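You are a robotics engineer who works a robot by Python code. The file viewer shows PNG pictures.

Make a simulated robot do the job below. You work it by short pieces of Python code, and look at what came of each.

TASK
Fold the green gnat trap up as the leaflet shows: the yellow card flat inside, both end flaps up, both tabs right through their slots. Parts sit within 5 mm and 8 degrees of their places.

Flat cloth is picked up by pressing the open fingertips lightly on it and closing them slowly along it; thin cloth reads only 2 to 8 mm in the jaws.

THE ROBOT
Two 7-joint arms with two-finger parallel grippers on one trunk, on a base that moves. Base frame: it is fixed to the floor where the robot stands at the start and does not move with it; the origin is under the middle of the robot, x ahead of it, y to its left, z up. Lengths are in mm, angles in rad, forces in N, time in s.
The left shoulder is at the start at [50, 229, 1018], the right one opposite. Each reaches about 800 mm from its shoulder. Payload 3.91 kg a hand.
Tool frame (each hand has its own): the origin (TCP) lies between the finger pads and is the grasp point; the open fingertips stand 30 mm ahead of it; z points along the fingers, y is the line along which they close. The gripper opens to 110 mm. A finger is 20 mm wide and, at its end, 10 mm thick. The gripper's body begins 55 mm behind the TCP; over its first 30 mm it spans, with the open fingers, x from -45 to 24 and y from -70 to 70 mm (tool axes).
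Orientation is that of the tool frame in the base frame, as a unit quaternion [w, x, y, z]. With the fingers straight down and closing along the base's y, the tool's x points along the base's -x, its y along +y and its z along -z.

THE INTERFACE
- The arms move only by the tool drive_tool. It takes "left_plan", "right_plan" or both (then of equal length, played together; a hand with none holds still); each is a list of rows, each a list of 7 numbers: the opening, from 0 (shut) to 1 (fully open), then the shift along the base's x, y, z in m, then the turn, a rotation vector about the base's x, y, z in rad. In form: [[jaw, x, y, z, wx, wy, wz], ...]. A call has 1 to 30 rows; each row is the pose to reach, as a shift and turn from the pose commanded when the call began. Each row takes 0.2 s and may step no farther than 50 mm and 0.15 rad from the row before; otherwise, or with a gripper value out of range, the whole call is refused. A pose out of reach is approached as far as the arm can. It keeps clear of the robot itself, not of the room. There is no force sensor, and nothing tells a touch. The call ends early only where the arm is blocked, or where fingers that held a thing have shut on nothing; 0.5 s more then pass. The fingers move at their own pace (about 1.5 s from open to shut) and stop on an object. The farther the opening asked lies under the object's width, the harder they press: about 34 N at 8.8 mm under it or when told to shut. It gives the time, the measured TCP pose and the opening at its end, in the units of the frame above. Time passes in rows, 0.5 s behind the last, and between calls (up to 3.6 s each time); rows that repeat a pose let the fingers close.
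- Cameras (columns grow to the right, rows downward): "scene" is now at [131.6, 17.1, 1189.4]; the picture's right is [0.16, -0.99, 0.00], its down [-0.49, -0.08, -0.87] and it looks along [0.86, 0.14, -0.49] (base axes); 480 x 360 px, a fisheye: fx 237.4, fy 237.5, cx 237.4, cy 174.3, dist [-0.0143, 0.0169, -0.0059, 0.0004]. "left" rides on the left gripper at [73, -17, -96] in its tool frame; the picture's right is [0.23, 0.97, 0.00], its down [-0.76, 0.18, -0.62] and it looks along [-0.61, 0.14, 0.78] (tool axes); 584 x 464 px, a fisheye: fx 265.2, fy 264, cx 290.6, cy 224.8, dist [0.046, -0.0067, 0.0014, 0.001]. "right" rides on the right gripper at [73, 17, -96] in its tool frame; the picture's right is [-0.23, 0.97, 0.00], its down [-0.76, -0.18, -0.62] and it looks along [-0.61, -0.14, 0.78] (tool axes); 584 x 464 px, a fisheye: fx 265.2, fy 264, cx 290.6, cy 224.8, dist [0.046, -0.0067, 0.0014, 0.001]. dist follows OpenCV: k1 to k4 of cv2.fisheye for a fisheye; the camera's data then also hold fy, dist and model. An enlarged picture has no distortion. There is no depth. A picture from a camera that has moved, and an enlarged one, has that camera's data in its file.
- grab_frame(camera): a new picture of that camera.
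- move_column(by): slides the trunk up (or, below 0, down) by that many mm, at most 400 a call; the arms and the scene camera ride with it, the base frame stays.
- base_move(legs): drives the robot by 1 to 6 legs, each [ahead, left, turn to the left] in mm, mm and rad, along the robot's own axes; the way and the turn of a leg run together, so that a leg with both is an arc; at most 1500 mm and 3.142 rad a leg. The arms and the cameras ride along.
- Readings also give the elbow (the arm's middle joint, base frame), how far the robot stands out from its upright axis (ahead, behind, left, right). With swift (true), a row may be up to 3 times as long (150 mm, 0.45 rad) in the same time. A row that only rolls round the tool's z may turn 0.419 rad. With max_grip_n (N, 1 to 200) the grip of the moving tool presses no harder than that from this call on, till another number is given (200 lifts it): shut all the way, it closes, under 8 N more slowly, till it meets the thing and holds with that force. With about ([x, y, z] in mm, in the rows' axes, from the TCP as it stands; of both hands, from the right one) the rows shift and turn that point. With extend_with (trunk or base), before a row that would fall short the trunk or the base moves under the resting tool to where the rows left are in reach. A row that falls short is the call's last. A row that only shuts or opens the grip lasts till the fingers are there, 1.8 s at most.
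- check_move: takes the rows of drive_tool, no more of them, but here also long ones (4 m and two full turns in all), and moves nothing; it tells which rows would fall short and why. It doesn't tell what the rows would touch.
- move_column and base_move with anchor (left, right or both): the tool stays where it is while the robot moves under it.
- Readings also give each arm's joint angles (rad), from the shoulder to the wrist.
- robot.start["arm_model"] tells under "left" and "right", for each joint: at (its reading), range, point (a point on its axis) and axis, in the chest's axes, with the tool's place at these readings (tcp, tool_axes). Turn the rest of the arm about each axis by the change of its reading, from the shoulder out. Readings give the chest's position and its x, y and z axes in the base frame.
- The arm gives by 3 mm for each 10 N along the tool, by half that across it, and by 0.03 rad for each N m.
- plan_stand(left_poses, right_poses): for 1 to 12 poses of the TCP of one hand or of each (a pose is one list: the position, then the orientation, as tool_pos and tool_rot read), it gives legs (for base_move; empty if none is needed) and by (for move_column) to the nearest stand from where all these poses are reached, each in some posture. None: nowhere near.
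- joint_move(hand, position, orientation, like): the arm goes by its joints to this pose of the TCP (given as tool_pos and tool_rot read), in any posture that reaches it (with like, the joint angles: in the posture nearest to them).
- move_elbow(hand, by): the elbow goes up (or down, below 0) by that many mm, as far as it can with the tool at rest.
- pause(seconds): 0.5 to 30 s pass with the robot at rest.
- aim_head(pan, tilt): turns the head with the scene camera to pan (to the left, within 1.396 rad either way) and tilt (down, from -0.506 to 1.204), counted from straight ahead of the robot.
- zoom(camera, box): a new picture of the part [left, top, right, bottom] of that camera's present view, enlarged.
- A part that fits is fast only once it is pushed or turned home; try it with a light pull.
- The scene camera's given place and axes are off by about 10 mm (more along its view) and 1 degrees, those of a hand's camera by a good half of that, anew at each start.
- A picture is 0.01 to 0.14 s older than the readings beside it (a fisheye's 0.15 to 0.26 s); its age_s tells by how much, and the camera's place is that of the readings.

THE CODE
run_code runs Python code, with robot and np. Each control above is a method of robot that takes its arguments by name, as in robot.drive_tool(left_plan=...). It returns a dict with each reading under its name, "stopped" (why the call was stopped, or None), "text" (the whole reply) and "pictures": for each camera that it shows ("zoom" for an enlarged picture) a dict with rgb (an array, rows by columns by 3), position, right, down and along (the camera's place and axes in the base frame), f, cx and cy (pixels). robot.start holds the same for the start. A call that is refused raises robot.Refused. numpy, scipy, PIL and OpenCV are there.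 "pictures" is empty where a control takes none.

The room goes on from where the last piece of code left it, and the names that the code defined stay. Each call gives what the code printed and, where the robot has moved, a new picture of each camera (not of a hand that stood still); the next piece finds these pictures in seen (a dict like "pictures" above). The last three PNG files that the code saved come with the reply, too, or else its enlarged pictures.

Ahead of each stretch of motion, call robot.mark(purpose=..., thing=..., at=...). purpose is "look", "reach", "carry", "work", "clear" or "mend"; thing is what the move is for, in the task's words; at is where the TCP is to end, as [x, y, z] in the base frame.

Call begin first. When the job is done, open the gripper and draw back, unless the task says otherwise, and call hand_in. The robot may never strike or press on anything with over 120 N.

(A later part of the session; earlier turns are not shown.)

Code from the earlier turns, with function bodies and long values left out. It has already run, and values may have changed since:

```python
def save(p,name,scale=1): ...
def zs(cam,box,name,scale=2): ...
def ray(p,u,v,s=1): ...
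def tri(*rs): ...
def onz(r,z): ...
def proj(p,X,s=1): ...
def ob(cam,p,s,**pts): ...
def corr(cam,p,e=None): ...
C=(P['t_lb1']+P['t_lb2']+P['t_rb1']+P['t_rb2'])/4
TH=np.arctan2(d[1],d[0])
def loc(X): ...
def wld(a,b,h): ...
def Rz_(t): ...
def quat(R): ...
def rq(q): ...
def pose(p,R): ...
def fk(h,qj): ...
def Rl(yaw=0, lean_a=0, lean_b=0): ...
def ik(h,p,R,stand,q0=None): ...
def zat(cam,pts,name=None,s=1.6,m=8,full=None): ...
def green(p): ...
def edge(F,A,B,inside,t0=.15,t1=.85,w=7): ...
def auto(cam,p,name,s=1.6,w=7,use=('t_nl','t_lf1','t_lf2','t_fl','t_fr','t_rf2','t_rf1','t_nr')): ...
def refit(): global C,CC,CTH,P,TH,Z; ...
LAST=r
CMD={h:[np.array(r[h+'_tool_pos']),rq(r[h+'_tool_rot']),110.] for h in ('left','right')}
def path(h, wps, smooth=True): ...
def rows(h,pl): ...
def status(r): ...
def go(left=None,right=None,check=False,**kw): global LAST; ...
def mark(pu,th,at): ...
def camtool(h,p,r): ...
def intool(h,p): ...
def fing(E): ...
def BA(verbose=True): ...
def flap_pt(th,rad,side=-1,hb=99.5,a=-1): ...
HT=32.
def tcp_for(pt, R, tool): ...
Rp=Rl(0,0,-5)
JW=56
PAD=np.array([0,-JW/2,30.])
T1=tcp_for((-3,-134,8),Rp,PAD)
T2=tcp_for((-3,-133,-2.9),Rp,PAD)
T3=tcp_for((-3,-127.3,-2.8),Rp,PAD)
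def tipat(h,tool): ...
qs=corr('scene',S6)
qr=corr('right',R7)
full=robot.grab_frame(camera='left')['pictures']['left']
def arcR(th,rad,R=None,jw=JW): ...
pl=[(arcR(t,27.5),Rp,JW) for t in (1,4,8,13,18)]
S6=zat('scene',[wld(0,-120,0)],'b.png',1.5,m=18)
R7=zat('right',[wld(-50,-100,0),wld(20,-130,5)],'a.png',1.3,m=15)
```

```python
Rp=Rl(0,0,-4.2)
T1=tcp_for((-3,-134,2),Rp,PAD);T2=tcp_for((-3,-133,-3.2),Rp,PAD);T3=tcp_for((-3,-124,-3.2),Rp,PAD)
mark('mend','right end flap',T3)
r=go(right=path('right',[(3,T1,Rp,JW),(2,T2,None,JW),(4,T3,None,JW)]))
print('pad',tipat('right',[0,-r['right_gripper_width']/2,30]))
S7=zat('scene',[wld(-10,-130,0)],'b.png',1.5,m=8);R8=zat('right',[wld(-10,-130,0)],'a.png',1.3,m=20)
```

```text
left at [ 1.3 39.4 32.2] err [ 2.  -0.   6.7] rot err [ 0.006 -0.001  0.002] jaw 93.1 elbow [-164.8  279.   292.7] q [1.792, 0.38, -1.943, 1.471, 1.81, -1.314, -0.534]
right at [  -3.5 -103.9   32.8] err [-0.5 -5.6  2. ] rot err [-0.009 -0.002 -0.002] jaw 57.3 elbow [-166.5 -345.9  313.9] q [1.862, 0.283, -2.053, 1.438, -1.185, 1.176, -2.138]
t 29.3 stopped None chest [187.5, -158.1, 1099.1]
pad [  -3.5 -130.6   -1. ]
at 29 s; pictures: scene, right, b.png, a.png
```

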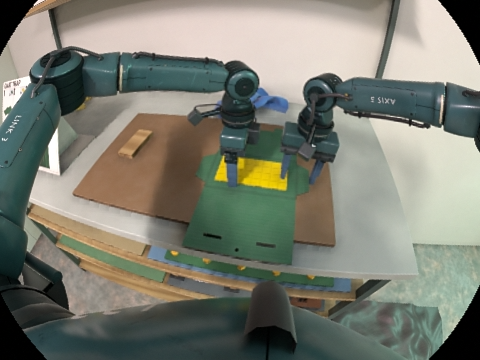

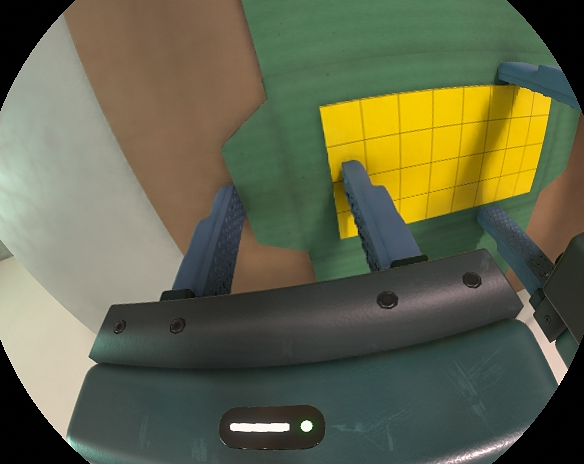

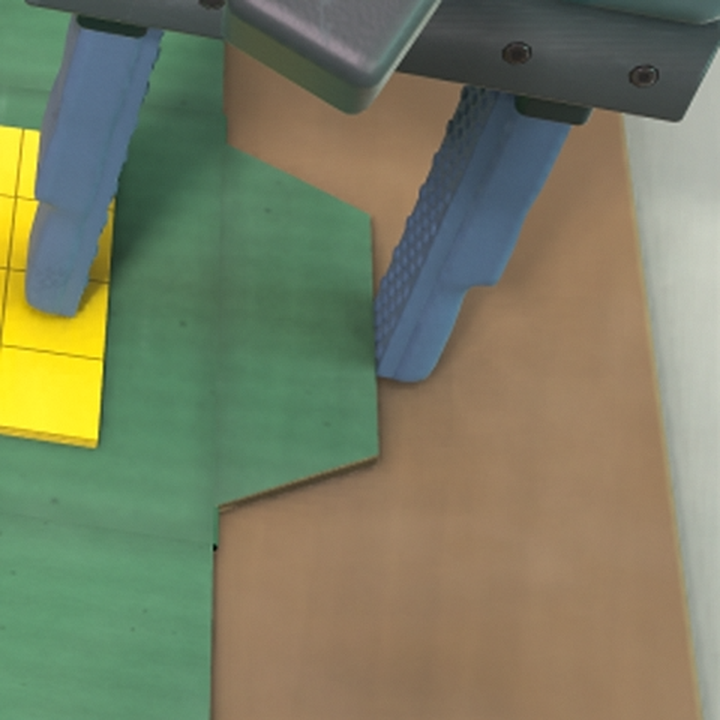

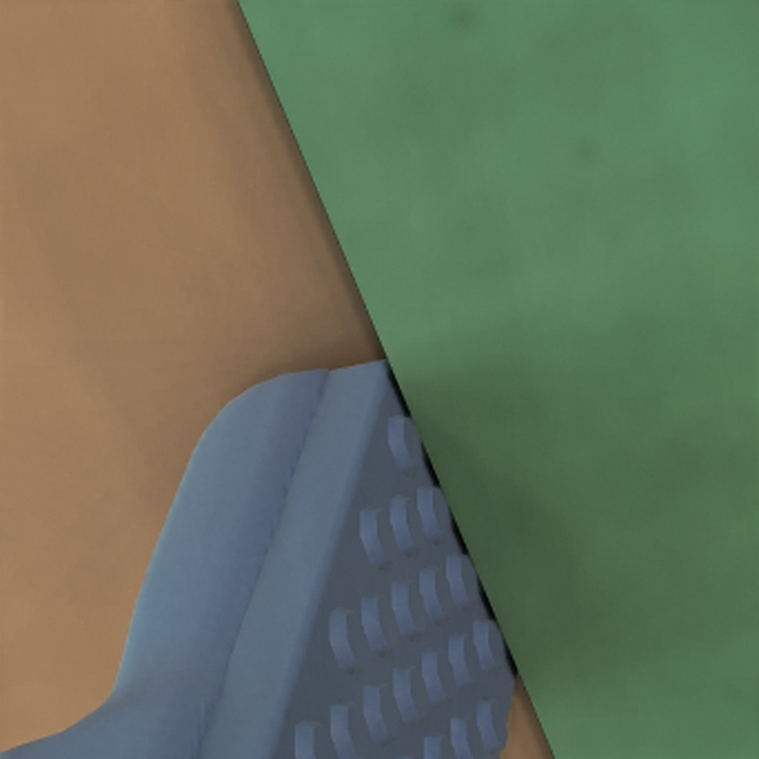

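```python
print(LAST['text'][:200])
def look2(h=0):
    global S7,R8
    print('pad',tipat('right',[0,-LAST['right_gripper_width']/2,30]))
    S7=zat('scene',[wld(-10,-125,h)],'b.png',1.5,m=12);R8=zat('right',[wld(-20,-125,h)],'a.png',1.3,m=55)
mark('work','right end flap',arcR(60,26))
r=go(right=path('right',[(4,tcp_for((-3,-124.5,2),Rp,PAD),None,JW)],smooth=False));look2()
```

```text
clock: 29.3
left_tool_pos: [673.7, 16.8, 894.9]
left_tool_rot: [-0.002, 0.639, 0.769, 0.002]
left_gripper_width: 93.1
left_joint angles: [1.792, 0.38, -1.943, 1.471, 1.81, -1.314, -0.534]
left_elbow: 
left at [ 1.4 39.6 32.2] err [2.1 0.2 6.7] rot err [0.004 0.001 0.002] jaw 93.1 elbow [-164.8  279.   292.7] q [1.792, 0.38, -1.943, 1.473, 1.81, -1.314, -0.534]
right at [  -2.5 -102.4   35. ] err [ 0.5 -3.6 -1. ] rot err [-0.009 -0.002 -0.002] jaw 57.2 elbow [-169.  -344.5  315.2] q [1.868, 0.284, -2.051, 1.44, -1.183, 1.182, -2.136]
t 30.4 stopped None chest [187.9, -157.8, 1099.0]
pad [  -2.5 -129.     1.2]
at 30 s; pictures: scene, b.png, a.png
```

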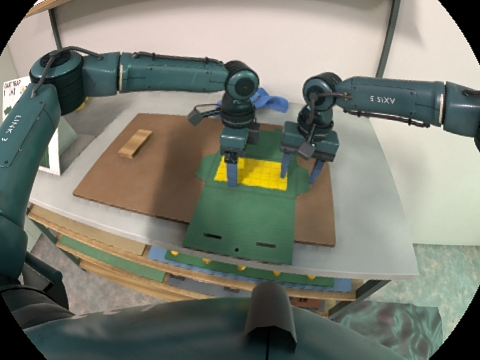

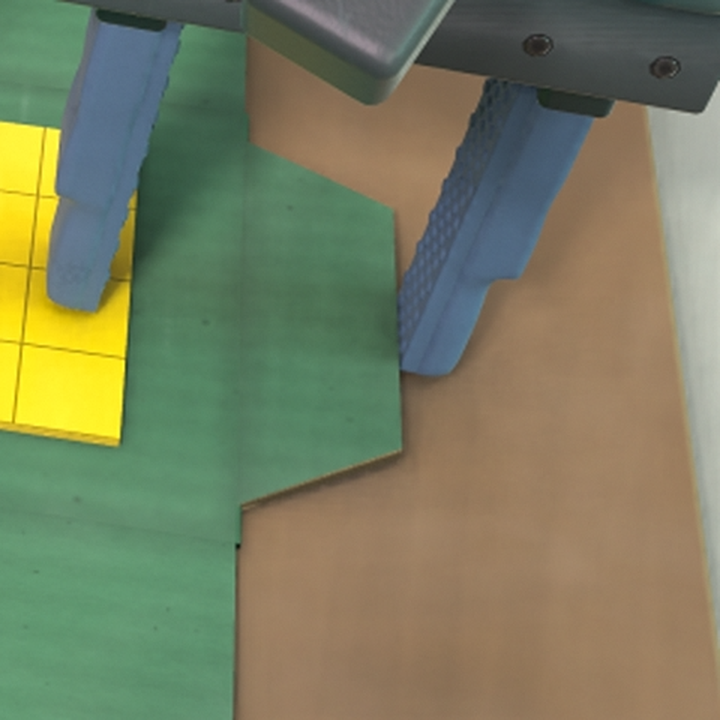

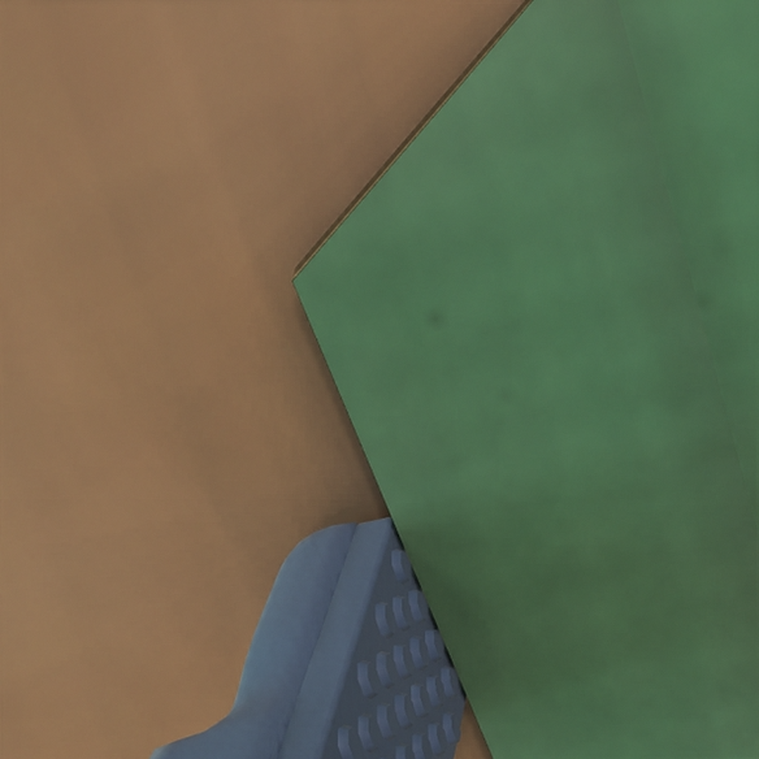

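```python
pl=[(arcR(t,24.8),Rp,JW) for t in (12,15,18,21,24)]
r=go(right=pl);look2(5)
```

```text
left at [ 0.5 39.4 33.6] err [1.2 0.  8.1] rot err [0.004 0.001 0.002] jaw 93.1 elbow [-164.8  279.   292.7] q [1.792, 0.38, -1.943, 1.471, 1.81, -1.314, -0.536]
right at [ -3.3 -96.2  41.5] err [-0.3  0.2 -0.6] rot err [ 0.001 -0.001  0.002] jaw 56.6 elbow [-166.8 -345.2  319.5] q [1.874, 0.279, -2.037, 1.44, -1.175, 1.189, -2.135]
t 31.9 stopped None chest [187.8, -157.1, 1098.0]
pad [  -3.2 -122.2    7.4]
at 32 s; pictures: scene, right, b.png, a.png
```

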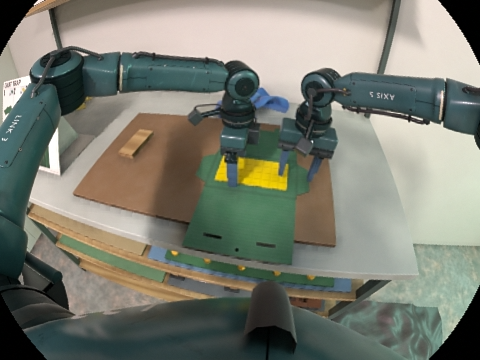

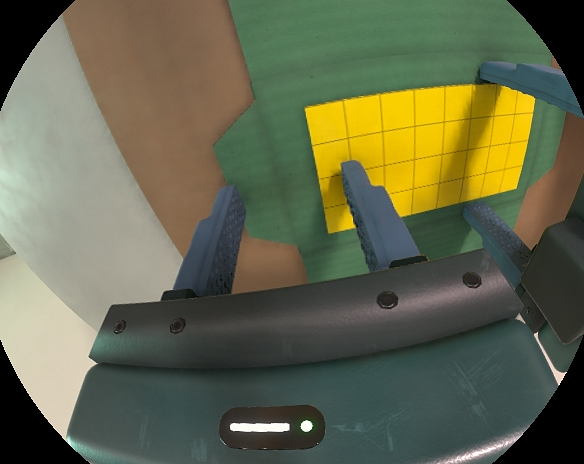

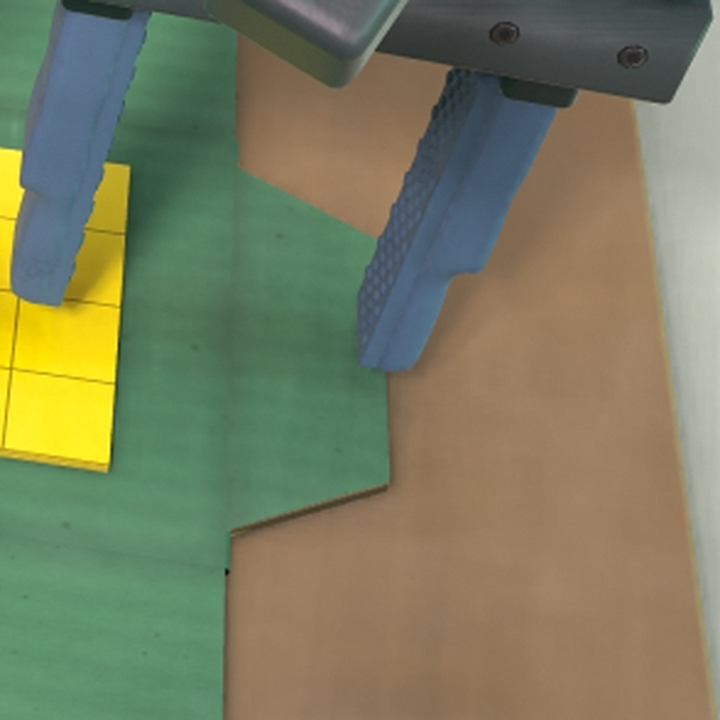

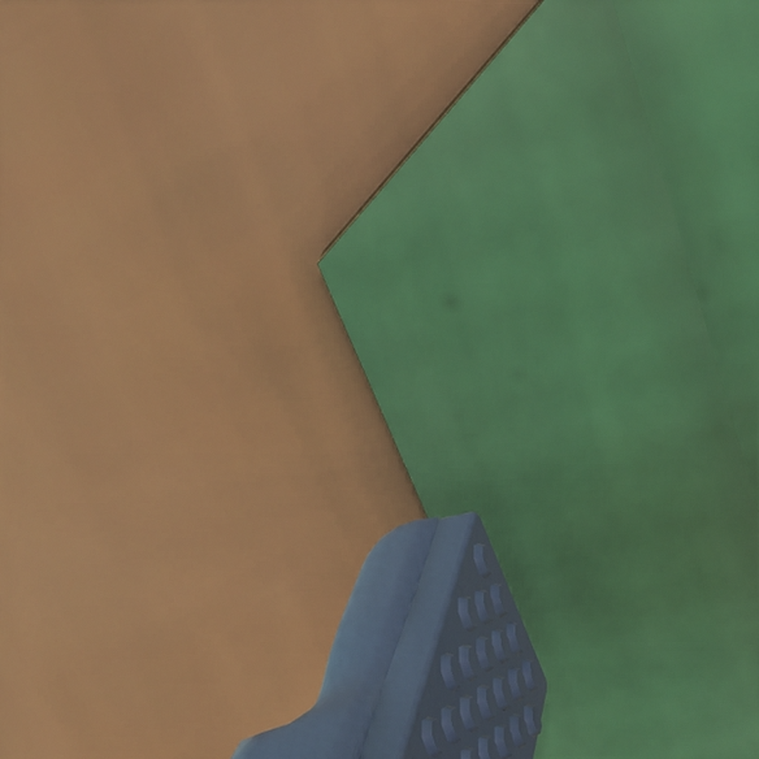

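```python
B1=zat('scene',[wld(-160,-184,-3),wld(-160,-140,-15)],'a.png',2,m=12);B2=zat('right',[wld(-160,-184,-3),wld(60,-184,-3),wld(-50,-100,0)],'b.png',1.6,m=12)
print(proj(corr('scene',B1),wld(-160,-184,-3),2),proj(corr('scene',B1),wld(-160,-184,-15),2))
```

```text
[670.502 480.135] [637.581 528.928]
at 32 s; pictures: a.png, b.png
```

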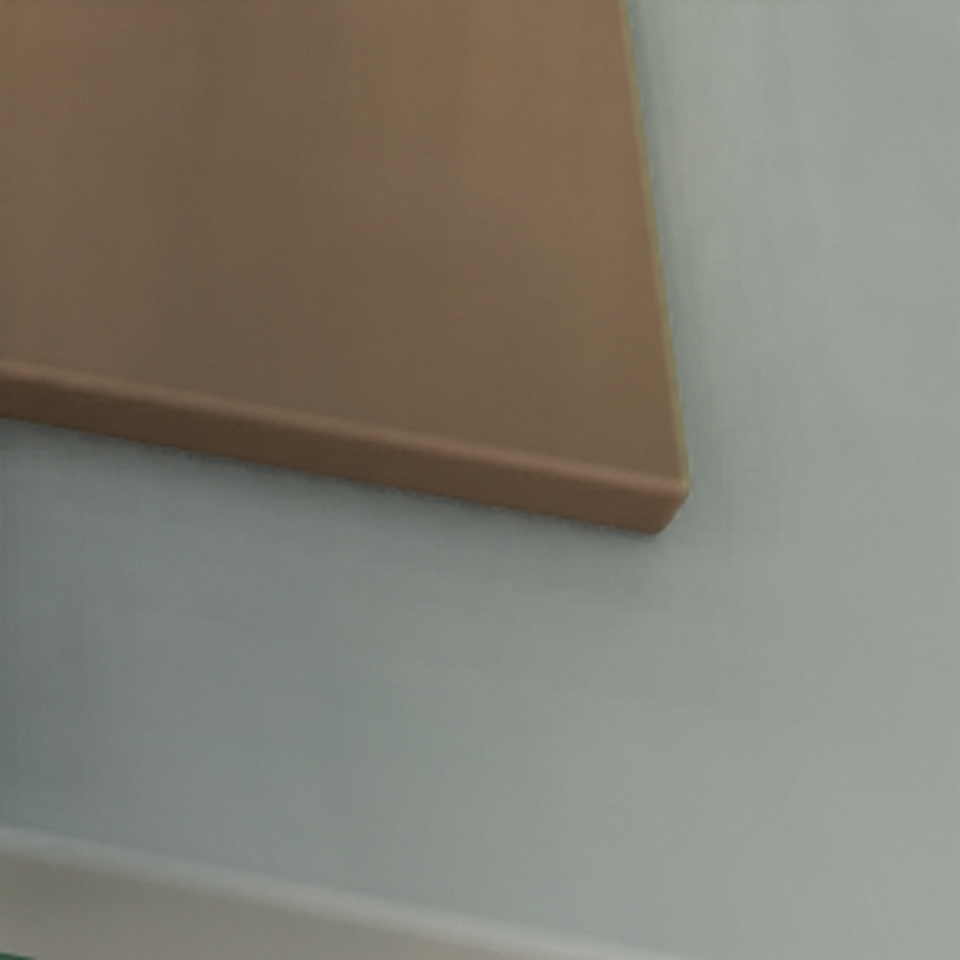

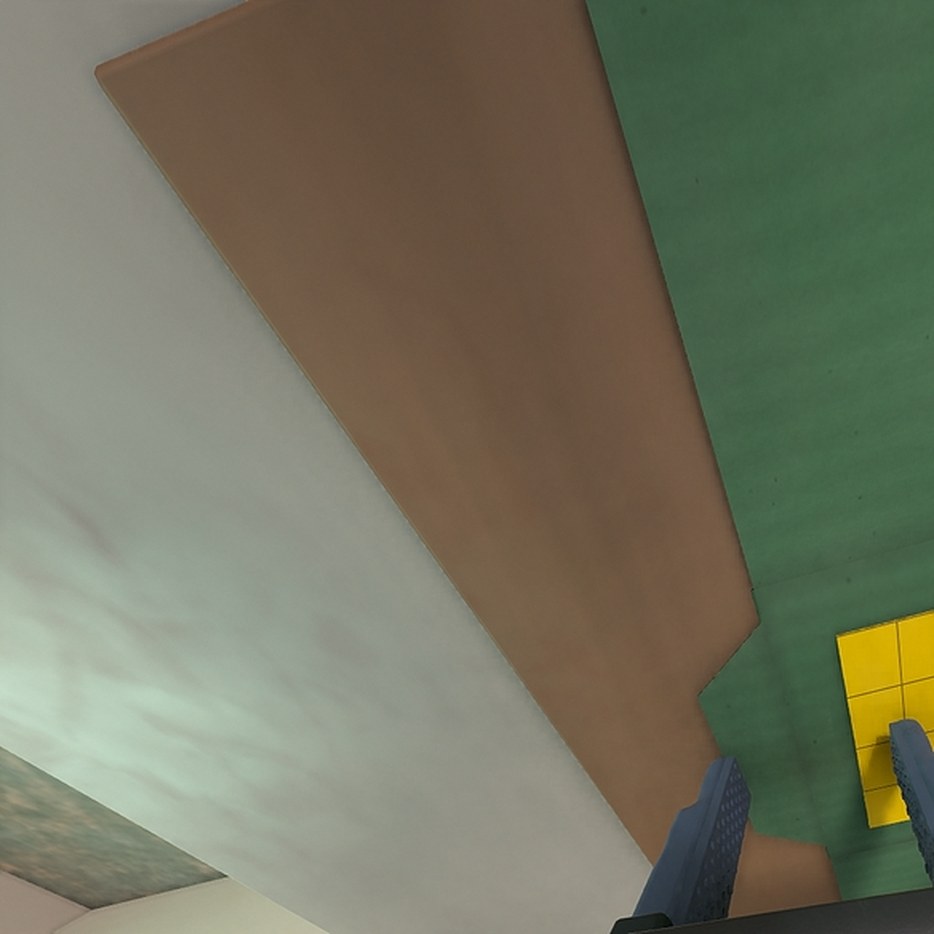

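```python
q=corr('right',B2)
for uv,h in [((96,76),-3),((500,648),-3),((650,860),-3),((699,696),0),((760,622),0)]: print(loc(onz(ray(q,*uv,1.6),C[2]+h)))
R45=Rl(0,0,-45);J2=26;PAD2=np.array([0,-J2/2,30.])
L0=CMD['left'][0].copy();sh=wld(0,-72,0)-C
pL=path('left',[(3,L0+[0,0,2.5],None,None),(12,L0+sh+[0,0,2.5],None,None),(2,L0+sh,None,None)])
pR=path('right',[(5,tcp_for((-3,-165,22),Rl(0,0,-22),[0,-20,30]),Rl(0,0,-22),40),(8,tcp_for((-3,-219,6),R45,PAD2),R45,J2),(4,tcp_for((-3,-211,-5),R45,PAD2),R45,J2)])
go(pL,pR,check=True)
st=(*loc([*LAST['chest position']])[:2],1098);print(ik('right',pR[-1][0],R45,st,LAST['right_joint angles']))
```

```text
[-161.1 -185.5   -3. ]
[ -64.1 -185.6   -3. ]
[  38.1 -185.6   -3. ]
[ -33.9 -128.7   -0. ]
[-52.  -99.9  -0. ]
left_plan 17 max step 0.008916666666666668 0.0
right_plan 17 max step 0.01660303585854713 0.08152405547627688
every row is in reach
(array([ 1.545,  0.922, -1.766,  1.526, -0.811,  0.994, -2.849]), np.float64(0.0), array([-255.2, -507.8,  226.3]))
at 32 s; pictures: scene
```

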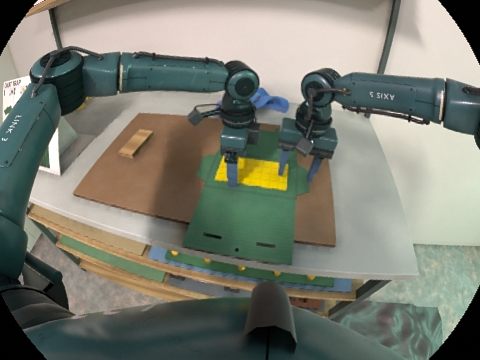

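```python
mark('carry','green gnat trap',pL[-1][0])
r=go(pL,pR);print('pad',tipat('right',[0,-LAST['right_gripper_width']/2,30]))
S7=zat('scene',[wld(-3,-190,0)],'b.png',1.5,m=22);R8=zat('right',[wld(-55,-172,0),wld(50,-172,0),wld(0,-210,0)],'a.png',1.3,m=25)
```

```text
left at [  1.1 -30.4  31.9] err [1.8 2.2 6.4] rot err [ 0.003 -0.    -0.001] jaw 93.1 elbow [-152.   218.4  287.8] q [1.756, 0.183, -1.901, 1.326, 1.822, -1.337, -0.475]
right at [  -3.7 -222.5   27.1] err [-0.7  0.5 -0.3] rot err [-0.005 -0.001  0.004] jaw 26.0 elbow [-254.8 -504.   226.7] q [1.548, 0.899, -1.775, 1.513, -0.808, 0.995, -2.854]
t 35.6 stopped None chest [187.8, -157.0, 1098.5]
pad [  -3.7 -210.6   -5.4]
at 36 s; pictures: scene, right, left, b.png, a.png
```

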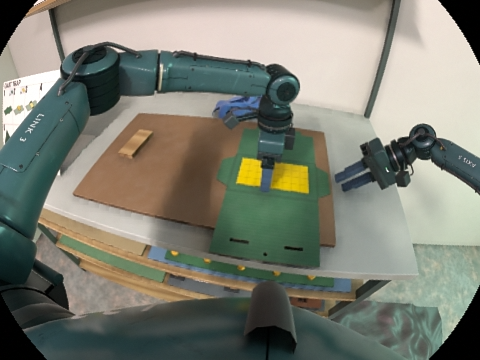

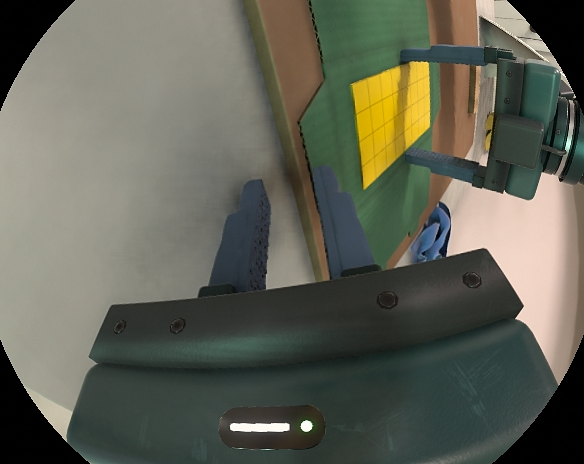

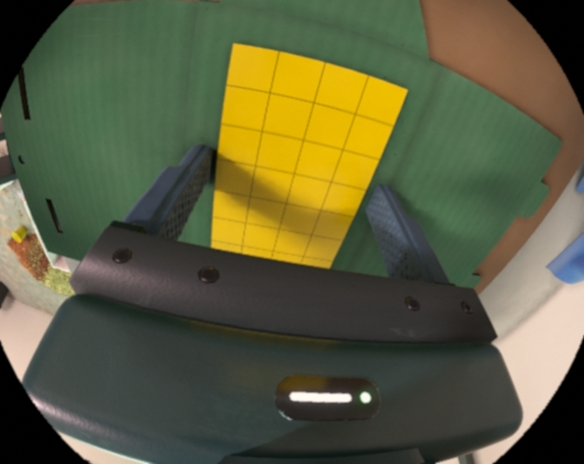

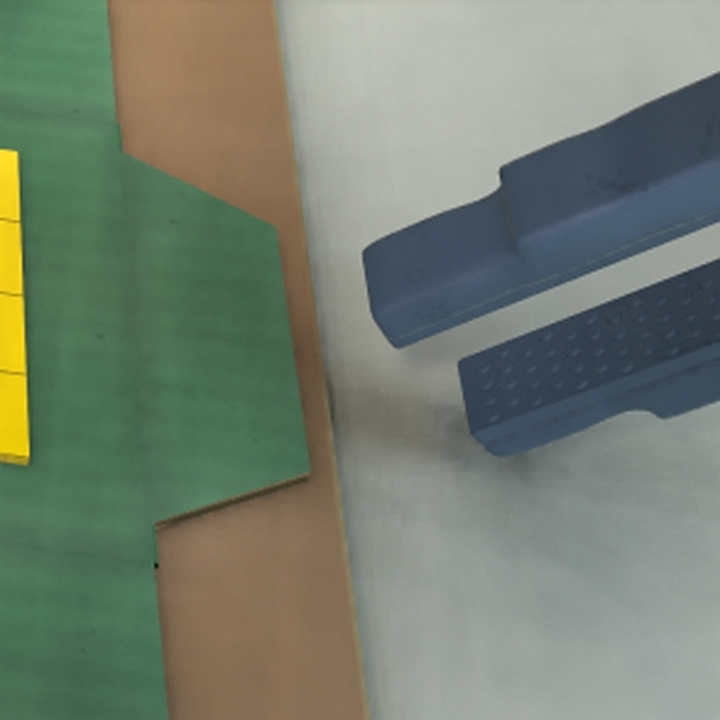

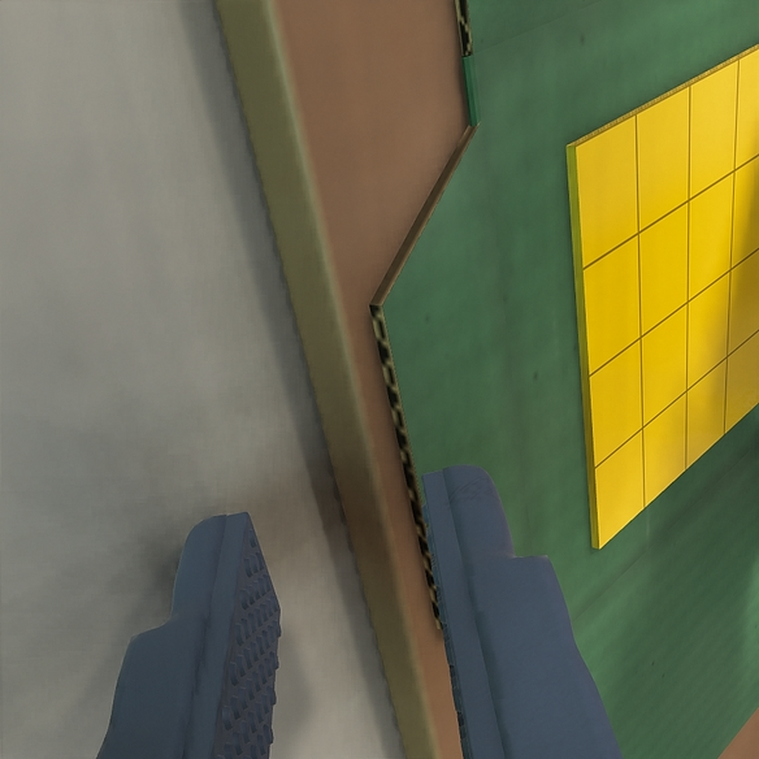

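```python
L0=CMD['left'][0].copy();sh=wld(0,-29,0)-C
pL=path('left',[(1,L0+[0,0,2.5],None,None),(6,L0+sh+[0,0,2.5],None,None),(2,L0+sh*27/29,None,None)])
mark('carry','green gnat trap',pL[-1][0])
r=go(pL);print('pad',tipat('right',[0,-LAST['right_gripper_width']/2,30]))
S7=zat('scene',[wld(-3,-190,0)],'b.png',1.5,m=22);R8=zat('right',[wld(-55,-172,0),wld(50,-172,0),wld(0,-210,0)],'a.png',1.3,m=25)
```

```text
left at [  0.  -59.4  32.4] err [0.7 0.2 6.9] rot err [ 0.001 -0.002 -0.001] jaw 93.1 elbow [-149.5  191.6  287.4] q [1.756, 0.099, -1.904, 1.257, 1.85, -1.337, -0.464]
right at [  -3.9 -222.8   27.3] err [-0.9  0.2 -0.1] rot err [-0.005 -0.001  0.004] jaw 26.0 elbow [-254.8 -506.   225.9] q [1.552, 0.901, -1.775, 1.515, -0.808, 0.997, -2.852]
t 37.7 stopped None chest [186.5, -157.5, 1097.6]
pad [  -3.9 -210.9   -5.2]
at 38 s; pictures: scene, left, b.png, a.png
```

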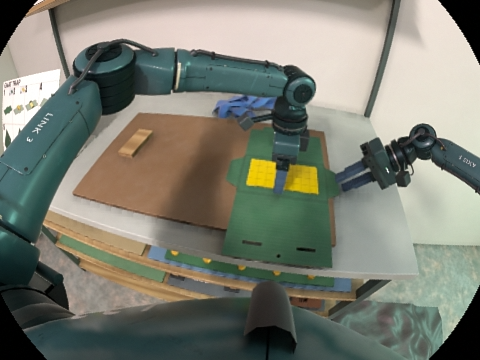

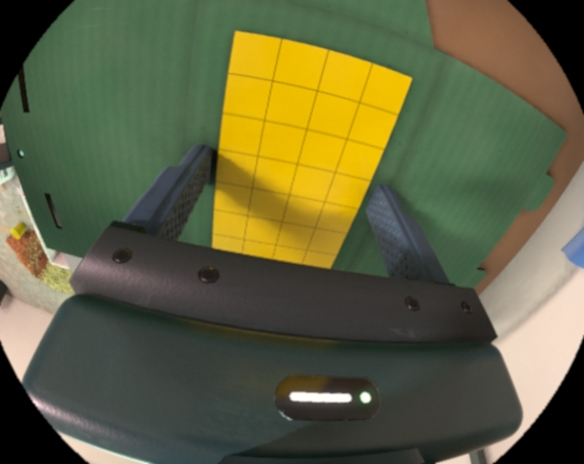

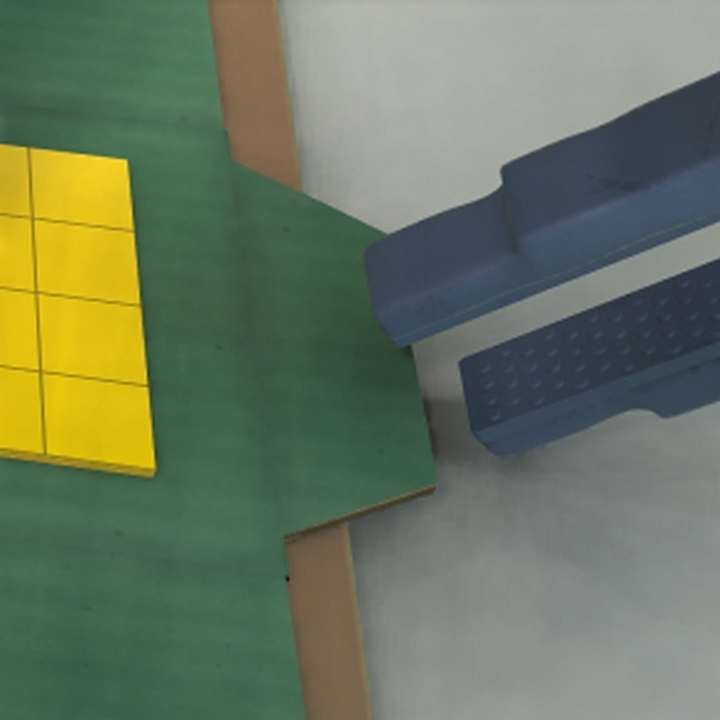

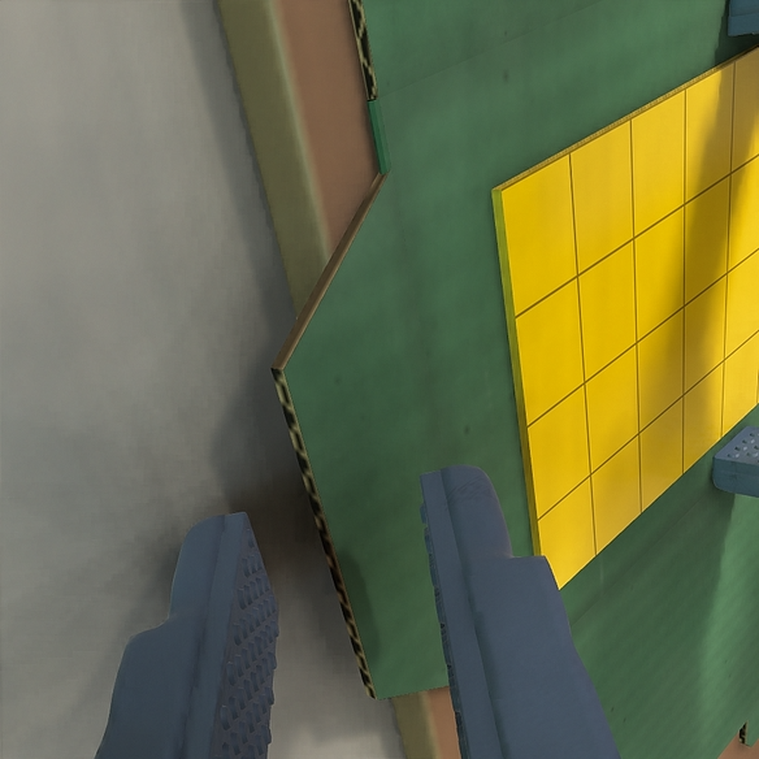

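```python
qs=corr('scene',S7);qr=corr('right',R8)
res={}
for n,a,b in [('base',(286,537),(391,173)),('tip',(436,486),(285,371)),('pad',(473,435),(246,513)),('card',(156,467),(504,190))]:
    X,e=tri(ray(qs,*a,1.5),ray(qr,*b,1.3));res[n]=loc(X);print(n,loc(X),e)
print(loc(onz(ray(qs,233,161,1.5),C[2]+res['base'][2])))
HB=-210.9+(res['tip'][1]-res['pad'][1])+30.3+.5;print('hinge b',HB)
def hook(phi,rad,R=R45,jw=J2): return tcp_for((-3,HB-rad*np.cos(np.radians(phi)),-1.5+rad*np.sin(np.radians(phi))),R,[0,-jw/2,30])
T=hook(-13,26.5)
mark('reach','right end flap',T)
r=go(right=path('right',[(2,tcp_for((-3,HB-33,-7.3),R45,PAD2),None,None),(2,T,None,None)]));print('pad',tipat('right',[0,-LAST['right_gripper_width']/2,30]))
S7=zat('scene',[wld(-3,-190,0)],'b.png',1.5,m=22);R8=zat('right',[wld(-55,-172,0),wld(50,-172,0),wld(0,-210,0)],'a.png',1.3,m=25)
```

```text
base [ -50.5 -172.6    1.9] [1.5, 1.5]
tip [ -32.2 -201.     1.6] [1.5, 1.5]
pad [ -12.9 -211.8   -3.5] [1.4, 1.4]
card [ -41.2 -149.6    4.7] [1.1, 1.1]
[  48.5 -170.6    1.9]
hinge b -169.29999999999998
left at [ -0.  -59.5  32.4] err [0.7 0.1 6.9] rot err [ 0.001 -0.002  0.002] jaw 93.1 elbow [-149.5  191.6  287.4] q [1.756, 0.099, -1.904, 1.255, 1.85, -1.337, -0.466]
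right at [  -4.5 -208.6   25. ] err [-1.5 -1.4  0. ] rot err [-0.006  0.001  0.   ] jaw 26.2 elbow [-245.2 -500.1  226.2] q [1.546, 0.873, -1.775, 1.524, -0.822, 0.97, -2.82]
t 38.7 stopped None chest [186.3, -157.7, 1097.6]
pad [  -4.5 -196.8   -7.6]
at 39 s; pictures: scene, right, b.png, a.png
```

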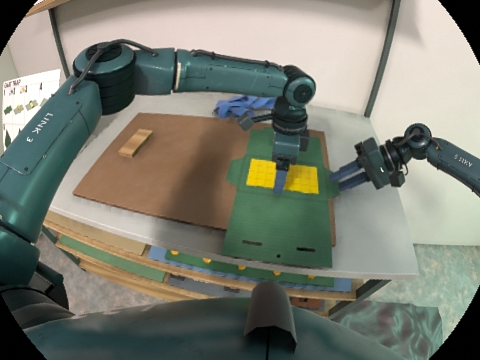

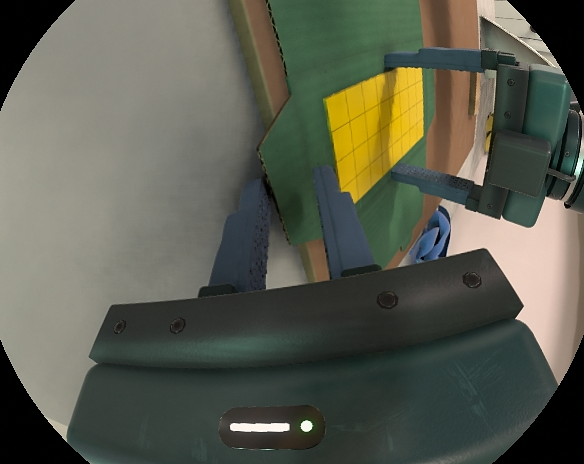

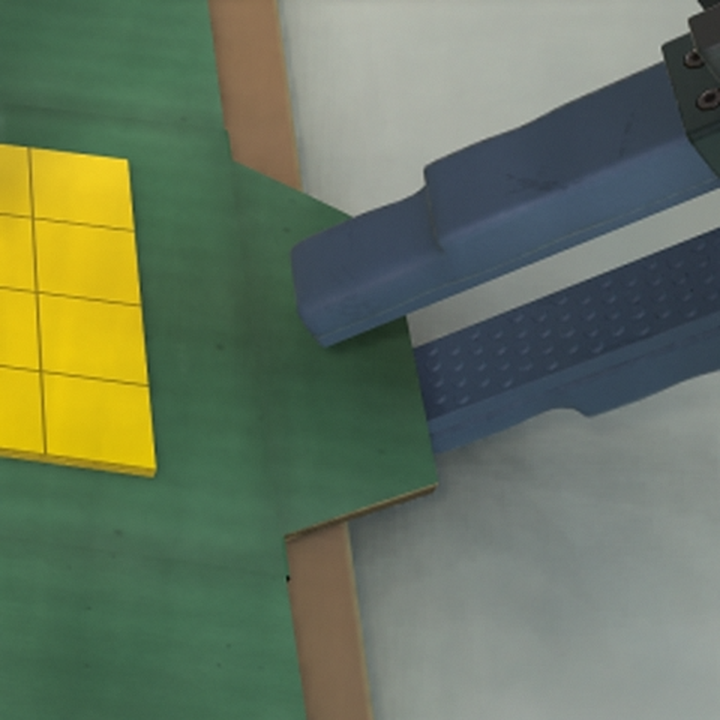

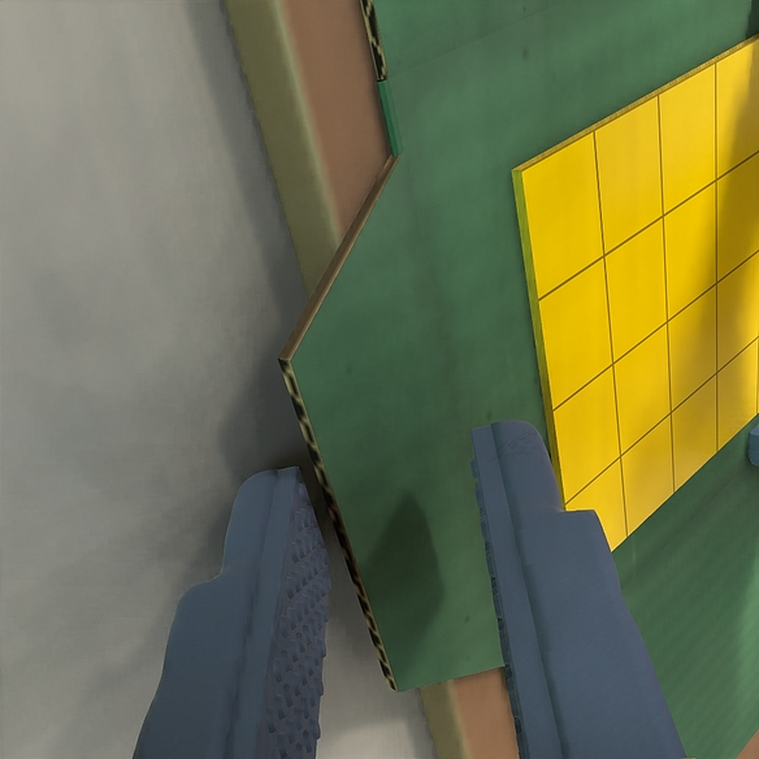

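```python
pl=[(hook(p,25),R45,J2) for p in (-10,-4,3,11,19,27,35,43,50)]
mark('work','right end flap',hook(105,22))
def look3():
    global S7,R8
    t=tipat('right',[0,-LAST['right_gripper_width']/2,30]);print('pad',t,'phi',np.degrees(np.arctan2(t[2]+1.5,HB-t[1])))
    S7=zat('scene',[wld(-3,-175,10)],'b.png',1.5,m=24);R8=zat('right',[wld(-55,-172,0),wld(50,-172,0),wld(-33,-180,30)],'a.png',1.3,m=25)
r=go(right=pl);look3()
```

```text
left at [ -0.  -59.5  32.4] err [0.7 0.1 6.9] rot err [ 0.002  0.001 -0.001] jaw 93.1 elbow [-149.5  191.6  287.4] q [1.754, 0.099, -1.906, 1.257, 1.848, -1.337, -0.464]
right at [  -2.8 -197.2   48.1] err [ 0.2  0.2 -2. ] rot err [-0.007 -0.002  0.003] jaw 27.0 elbow [-246.  -498.9  240.6] q [1.606, 0.862, -1.789, 1.55, -0.812, 0.972, -2.773]
t 40.8 stopped None chest [187.9, -157.1, 1098.5]
pad [  -2.8 -185.7   15.2] phi 45.51928287658915
at 41 s; pictures: scene, right, b.png, a.png
```

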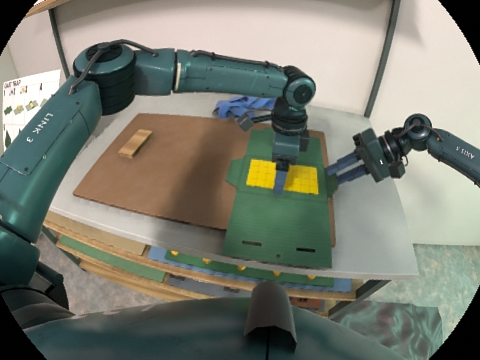

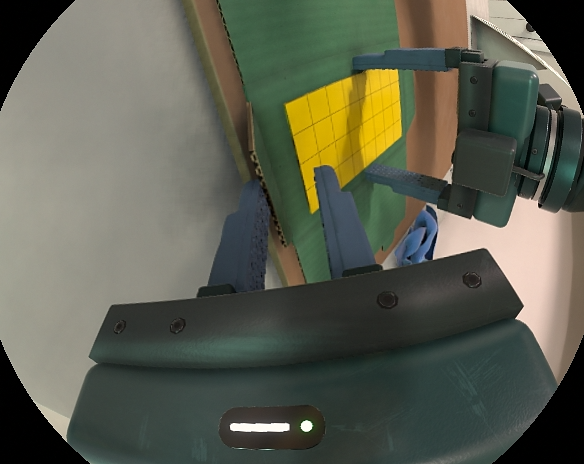

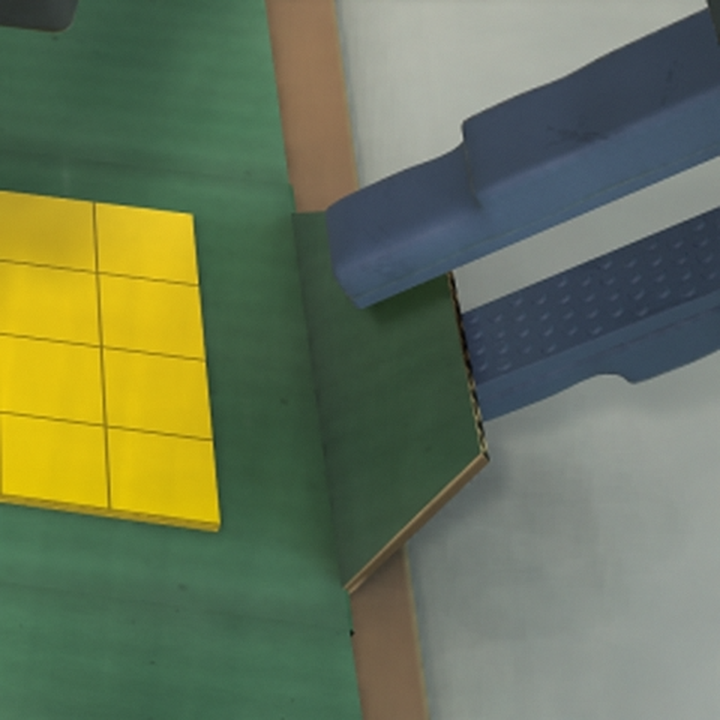

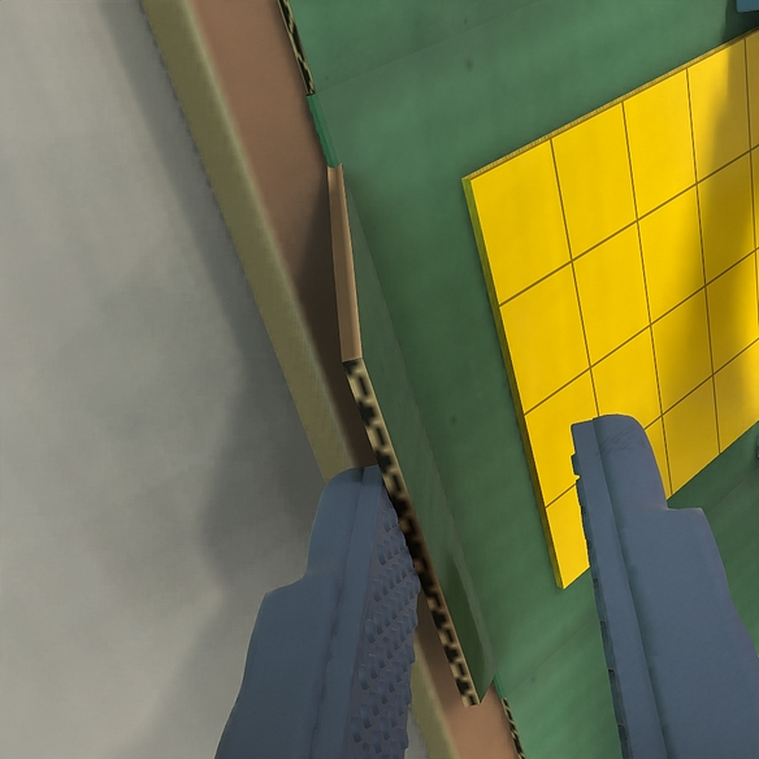

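```python
pl=[(hook(p,24.5),R45,J2) for p in (57,65,73,81,89,96,102,105)]
r=go(right=pl);look3();Sa,Ra=S7,R8;save(Ra,'c.png',1.3)
mark('clear','right end flap',hook(70,25))
r=go(right=[(hook(p,25),R45,J2) for p in (98,88,78,70)]);look3()
```

```text
left at [ -0.  -59.5  32.4] err [0.7 0.1 6.9] rot err [ 0.001 -0.002 -0.001] jaw 93.1 elbow [-149.5  191.6  287.4] q [1.754, 0.099, -1.906, 1.257, 1.848, -1.337, -0.466]
right at [  -3.8 -176.6   54.6] err [-0.8 -1.6 -0. ] rot err [-0.007 -0.001  0.004] jaw 26.6 elbow [-235.4 -490.2  239.7] q [1.618, 0.824, -1.784, 1.562, -0.826, 0.951, -2.717]
t 42.6 stopped None chest [187.7, -157.1, 1098.5]
pad [  -3.8 -164.9   21.9] phi 100.64921965924489
left at [ -0.  -59.5  32.4] err [0.7 0.1 6.9] rot err [ 0.001 -0.002  0.002] jaw 93.1 elbow [-149.5  191.6  287.4] q [1.754, 0.099, -1.906, 1.257, 1.848, -1.335, -0.464]
right at [  -2.3 -189.8   55.6] err [0.7 0.  1.2] rot err [-0.002 -0.003  0.003] jaw 26.4 elbow [-245.6 -496.9  241.9] q [1.607, 0.85, -1.773, 1.553, -0.82, 0.974, -2.747]
t 43.7 stopped None chest [187.7, -157.0, 1098.5]
pad [  -2.2 -178.    23. ] phi 70.4499456749519
at 44 s; pictures: scene, right, c.png, b.png, a.png
```

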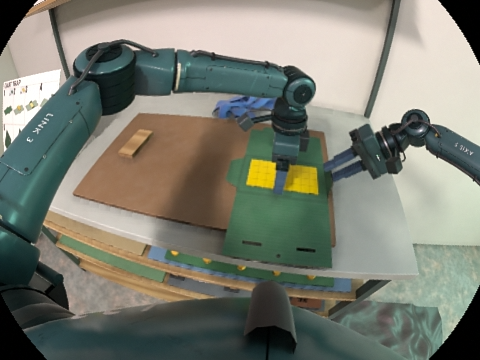

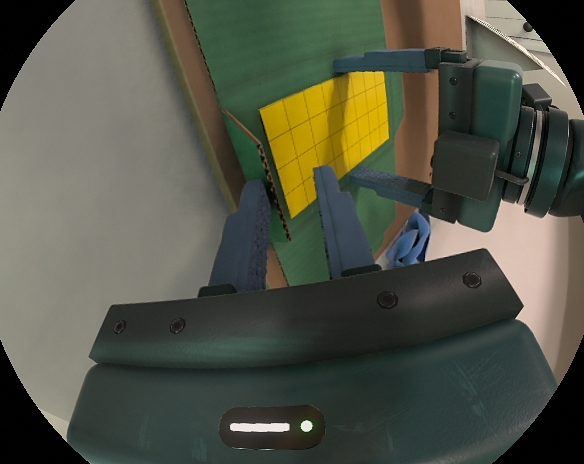

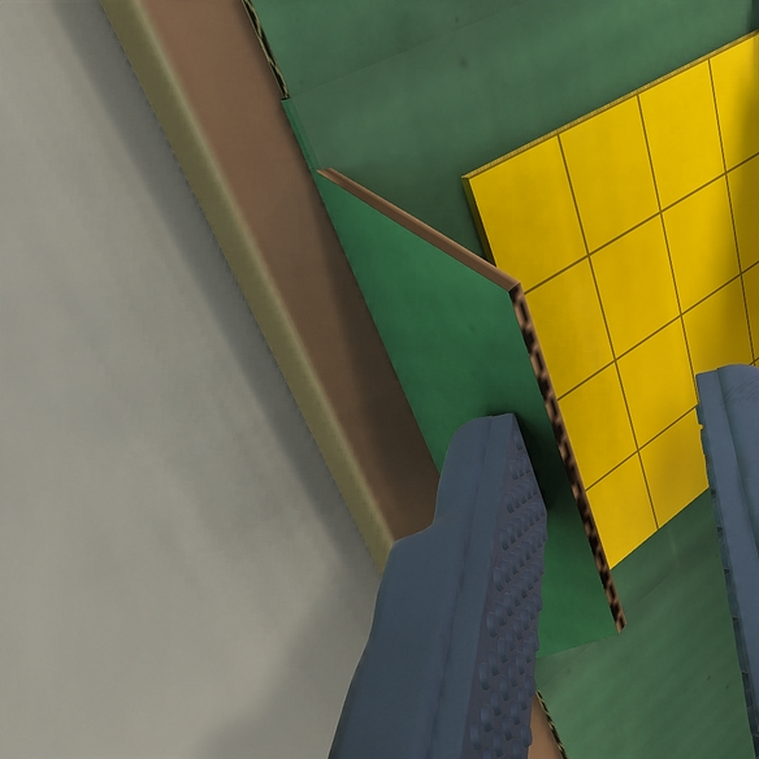

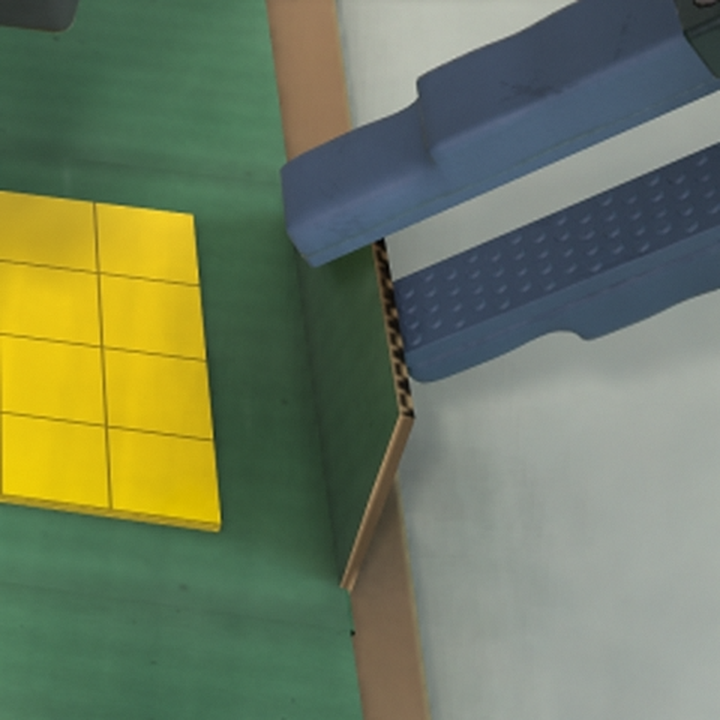

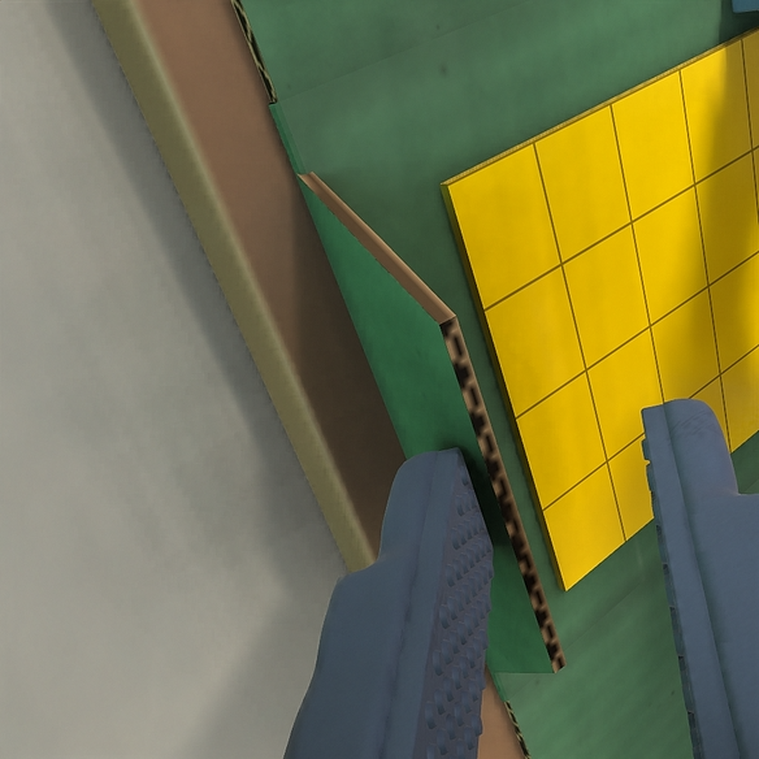

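```python
qs=corr('scene',S7);qr=corr('right',R8)
B,e=tri(ray(qs,340,585,1.5),ray(qr,311,172,1.3));T,e2=tri(ray(qs,401,415,1.5),ray(qr,457,317,1.3));d=loc(T)-loc(B);print(loc(B),d,e,e2,np.degrees(np.arctan2(d[2],-d[1])))
def flapang(cam,p,s,base,tip,side=-1,yaw=1.1,hb=2.0):
    q=corr(cam,p);B=onz(ray(q,*base,s),C[2]+hb);best=[]
    for t in np.arange(0,170,.25):
        X=B+Rz_(TH+np.radians(yaw)).apply([17.4,side*30*np.cos(np.radians(t)),30*np.sin(np.radians(t))]);best.append((np.linalg.norm(proj(q,X,s)-tip).round(1),t))
    return min(best)
print(flapang('right',R8,1.3,(311,172),(457,317)),flapang('scene',S7,1.5,(340,585),(401,415)),flapang('right',Ra,1.3,(329,168),(521,283)))
z=zat('scene',[wld(-12,-178,24)],'a.png',1.5,m=6);z=zat('right',[wld(-10,-178,24)],'b.png',1.3,m=20)
```

```text
[ -49.1 -171.9   -0.5] [16.8 -3.4 29.7] [0.0, 0.0] [0.7, 0.7] 83.46931689256972
(np.float64(4.9), np.float64(83.25)) (np.float64(7.4), np.float64(81.5)) (np.float64(6.4), np.float64(101.25))
at 44 s; pictures: a.png, b.png
```

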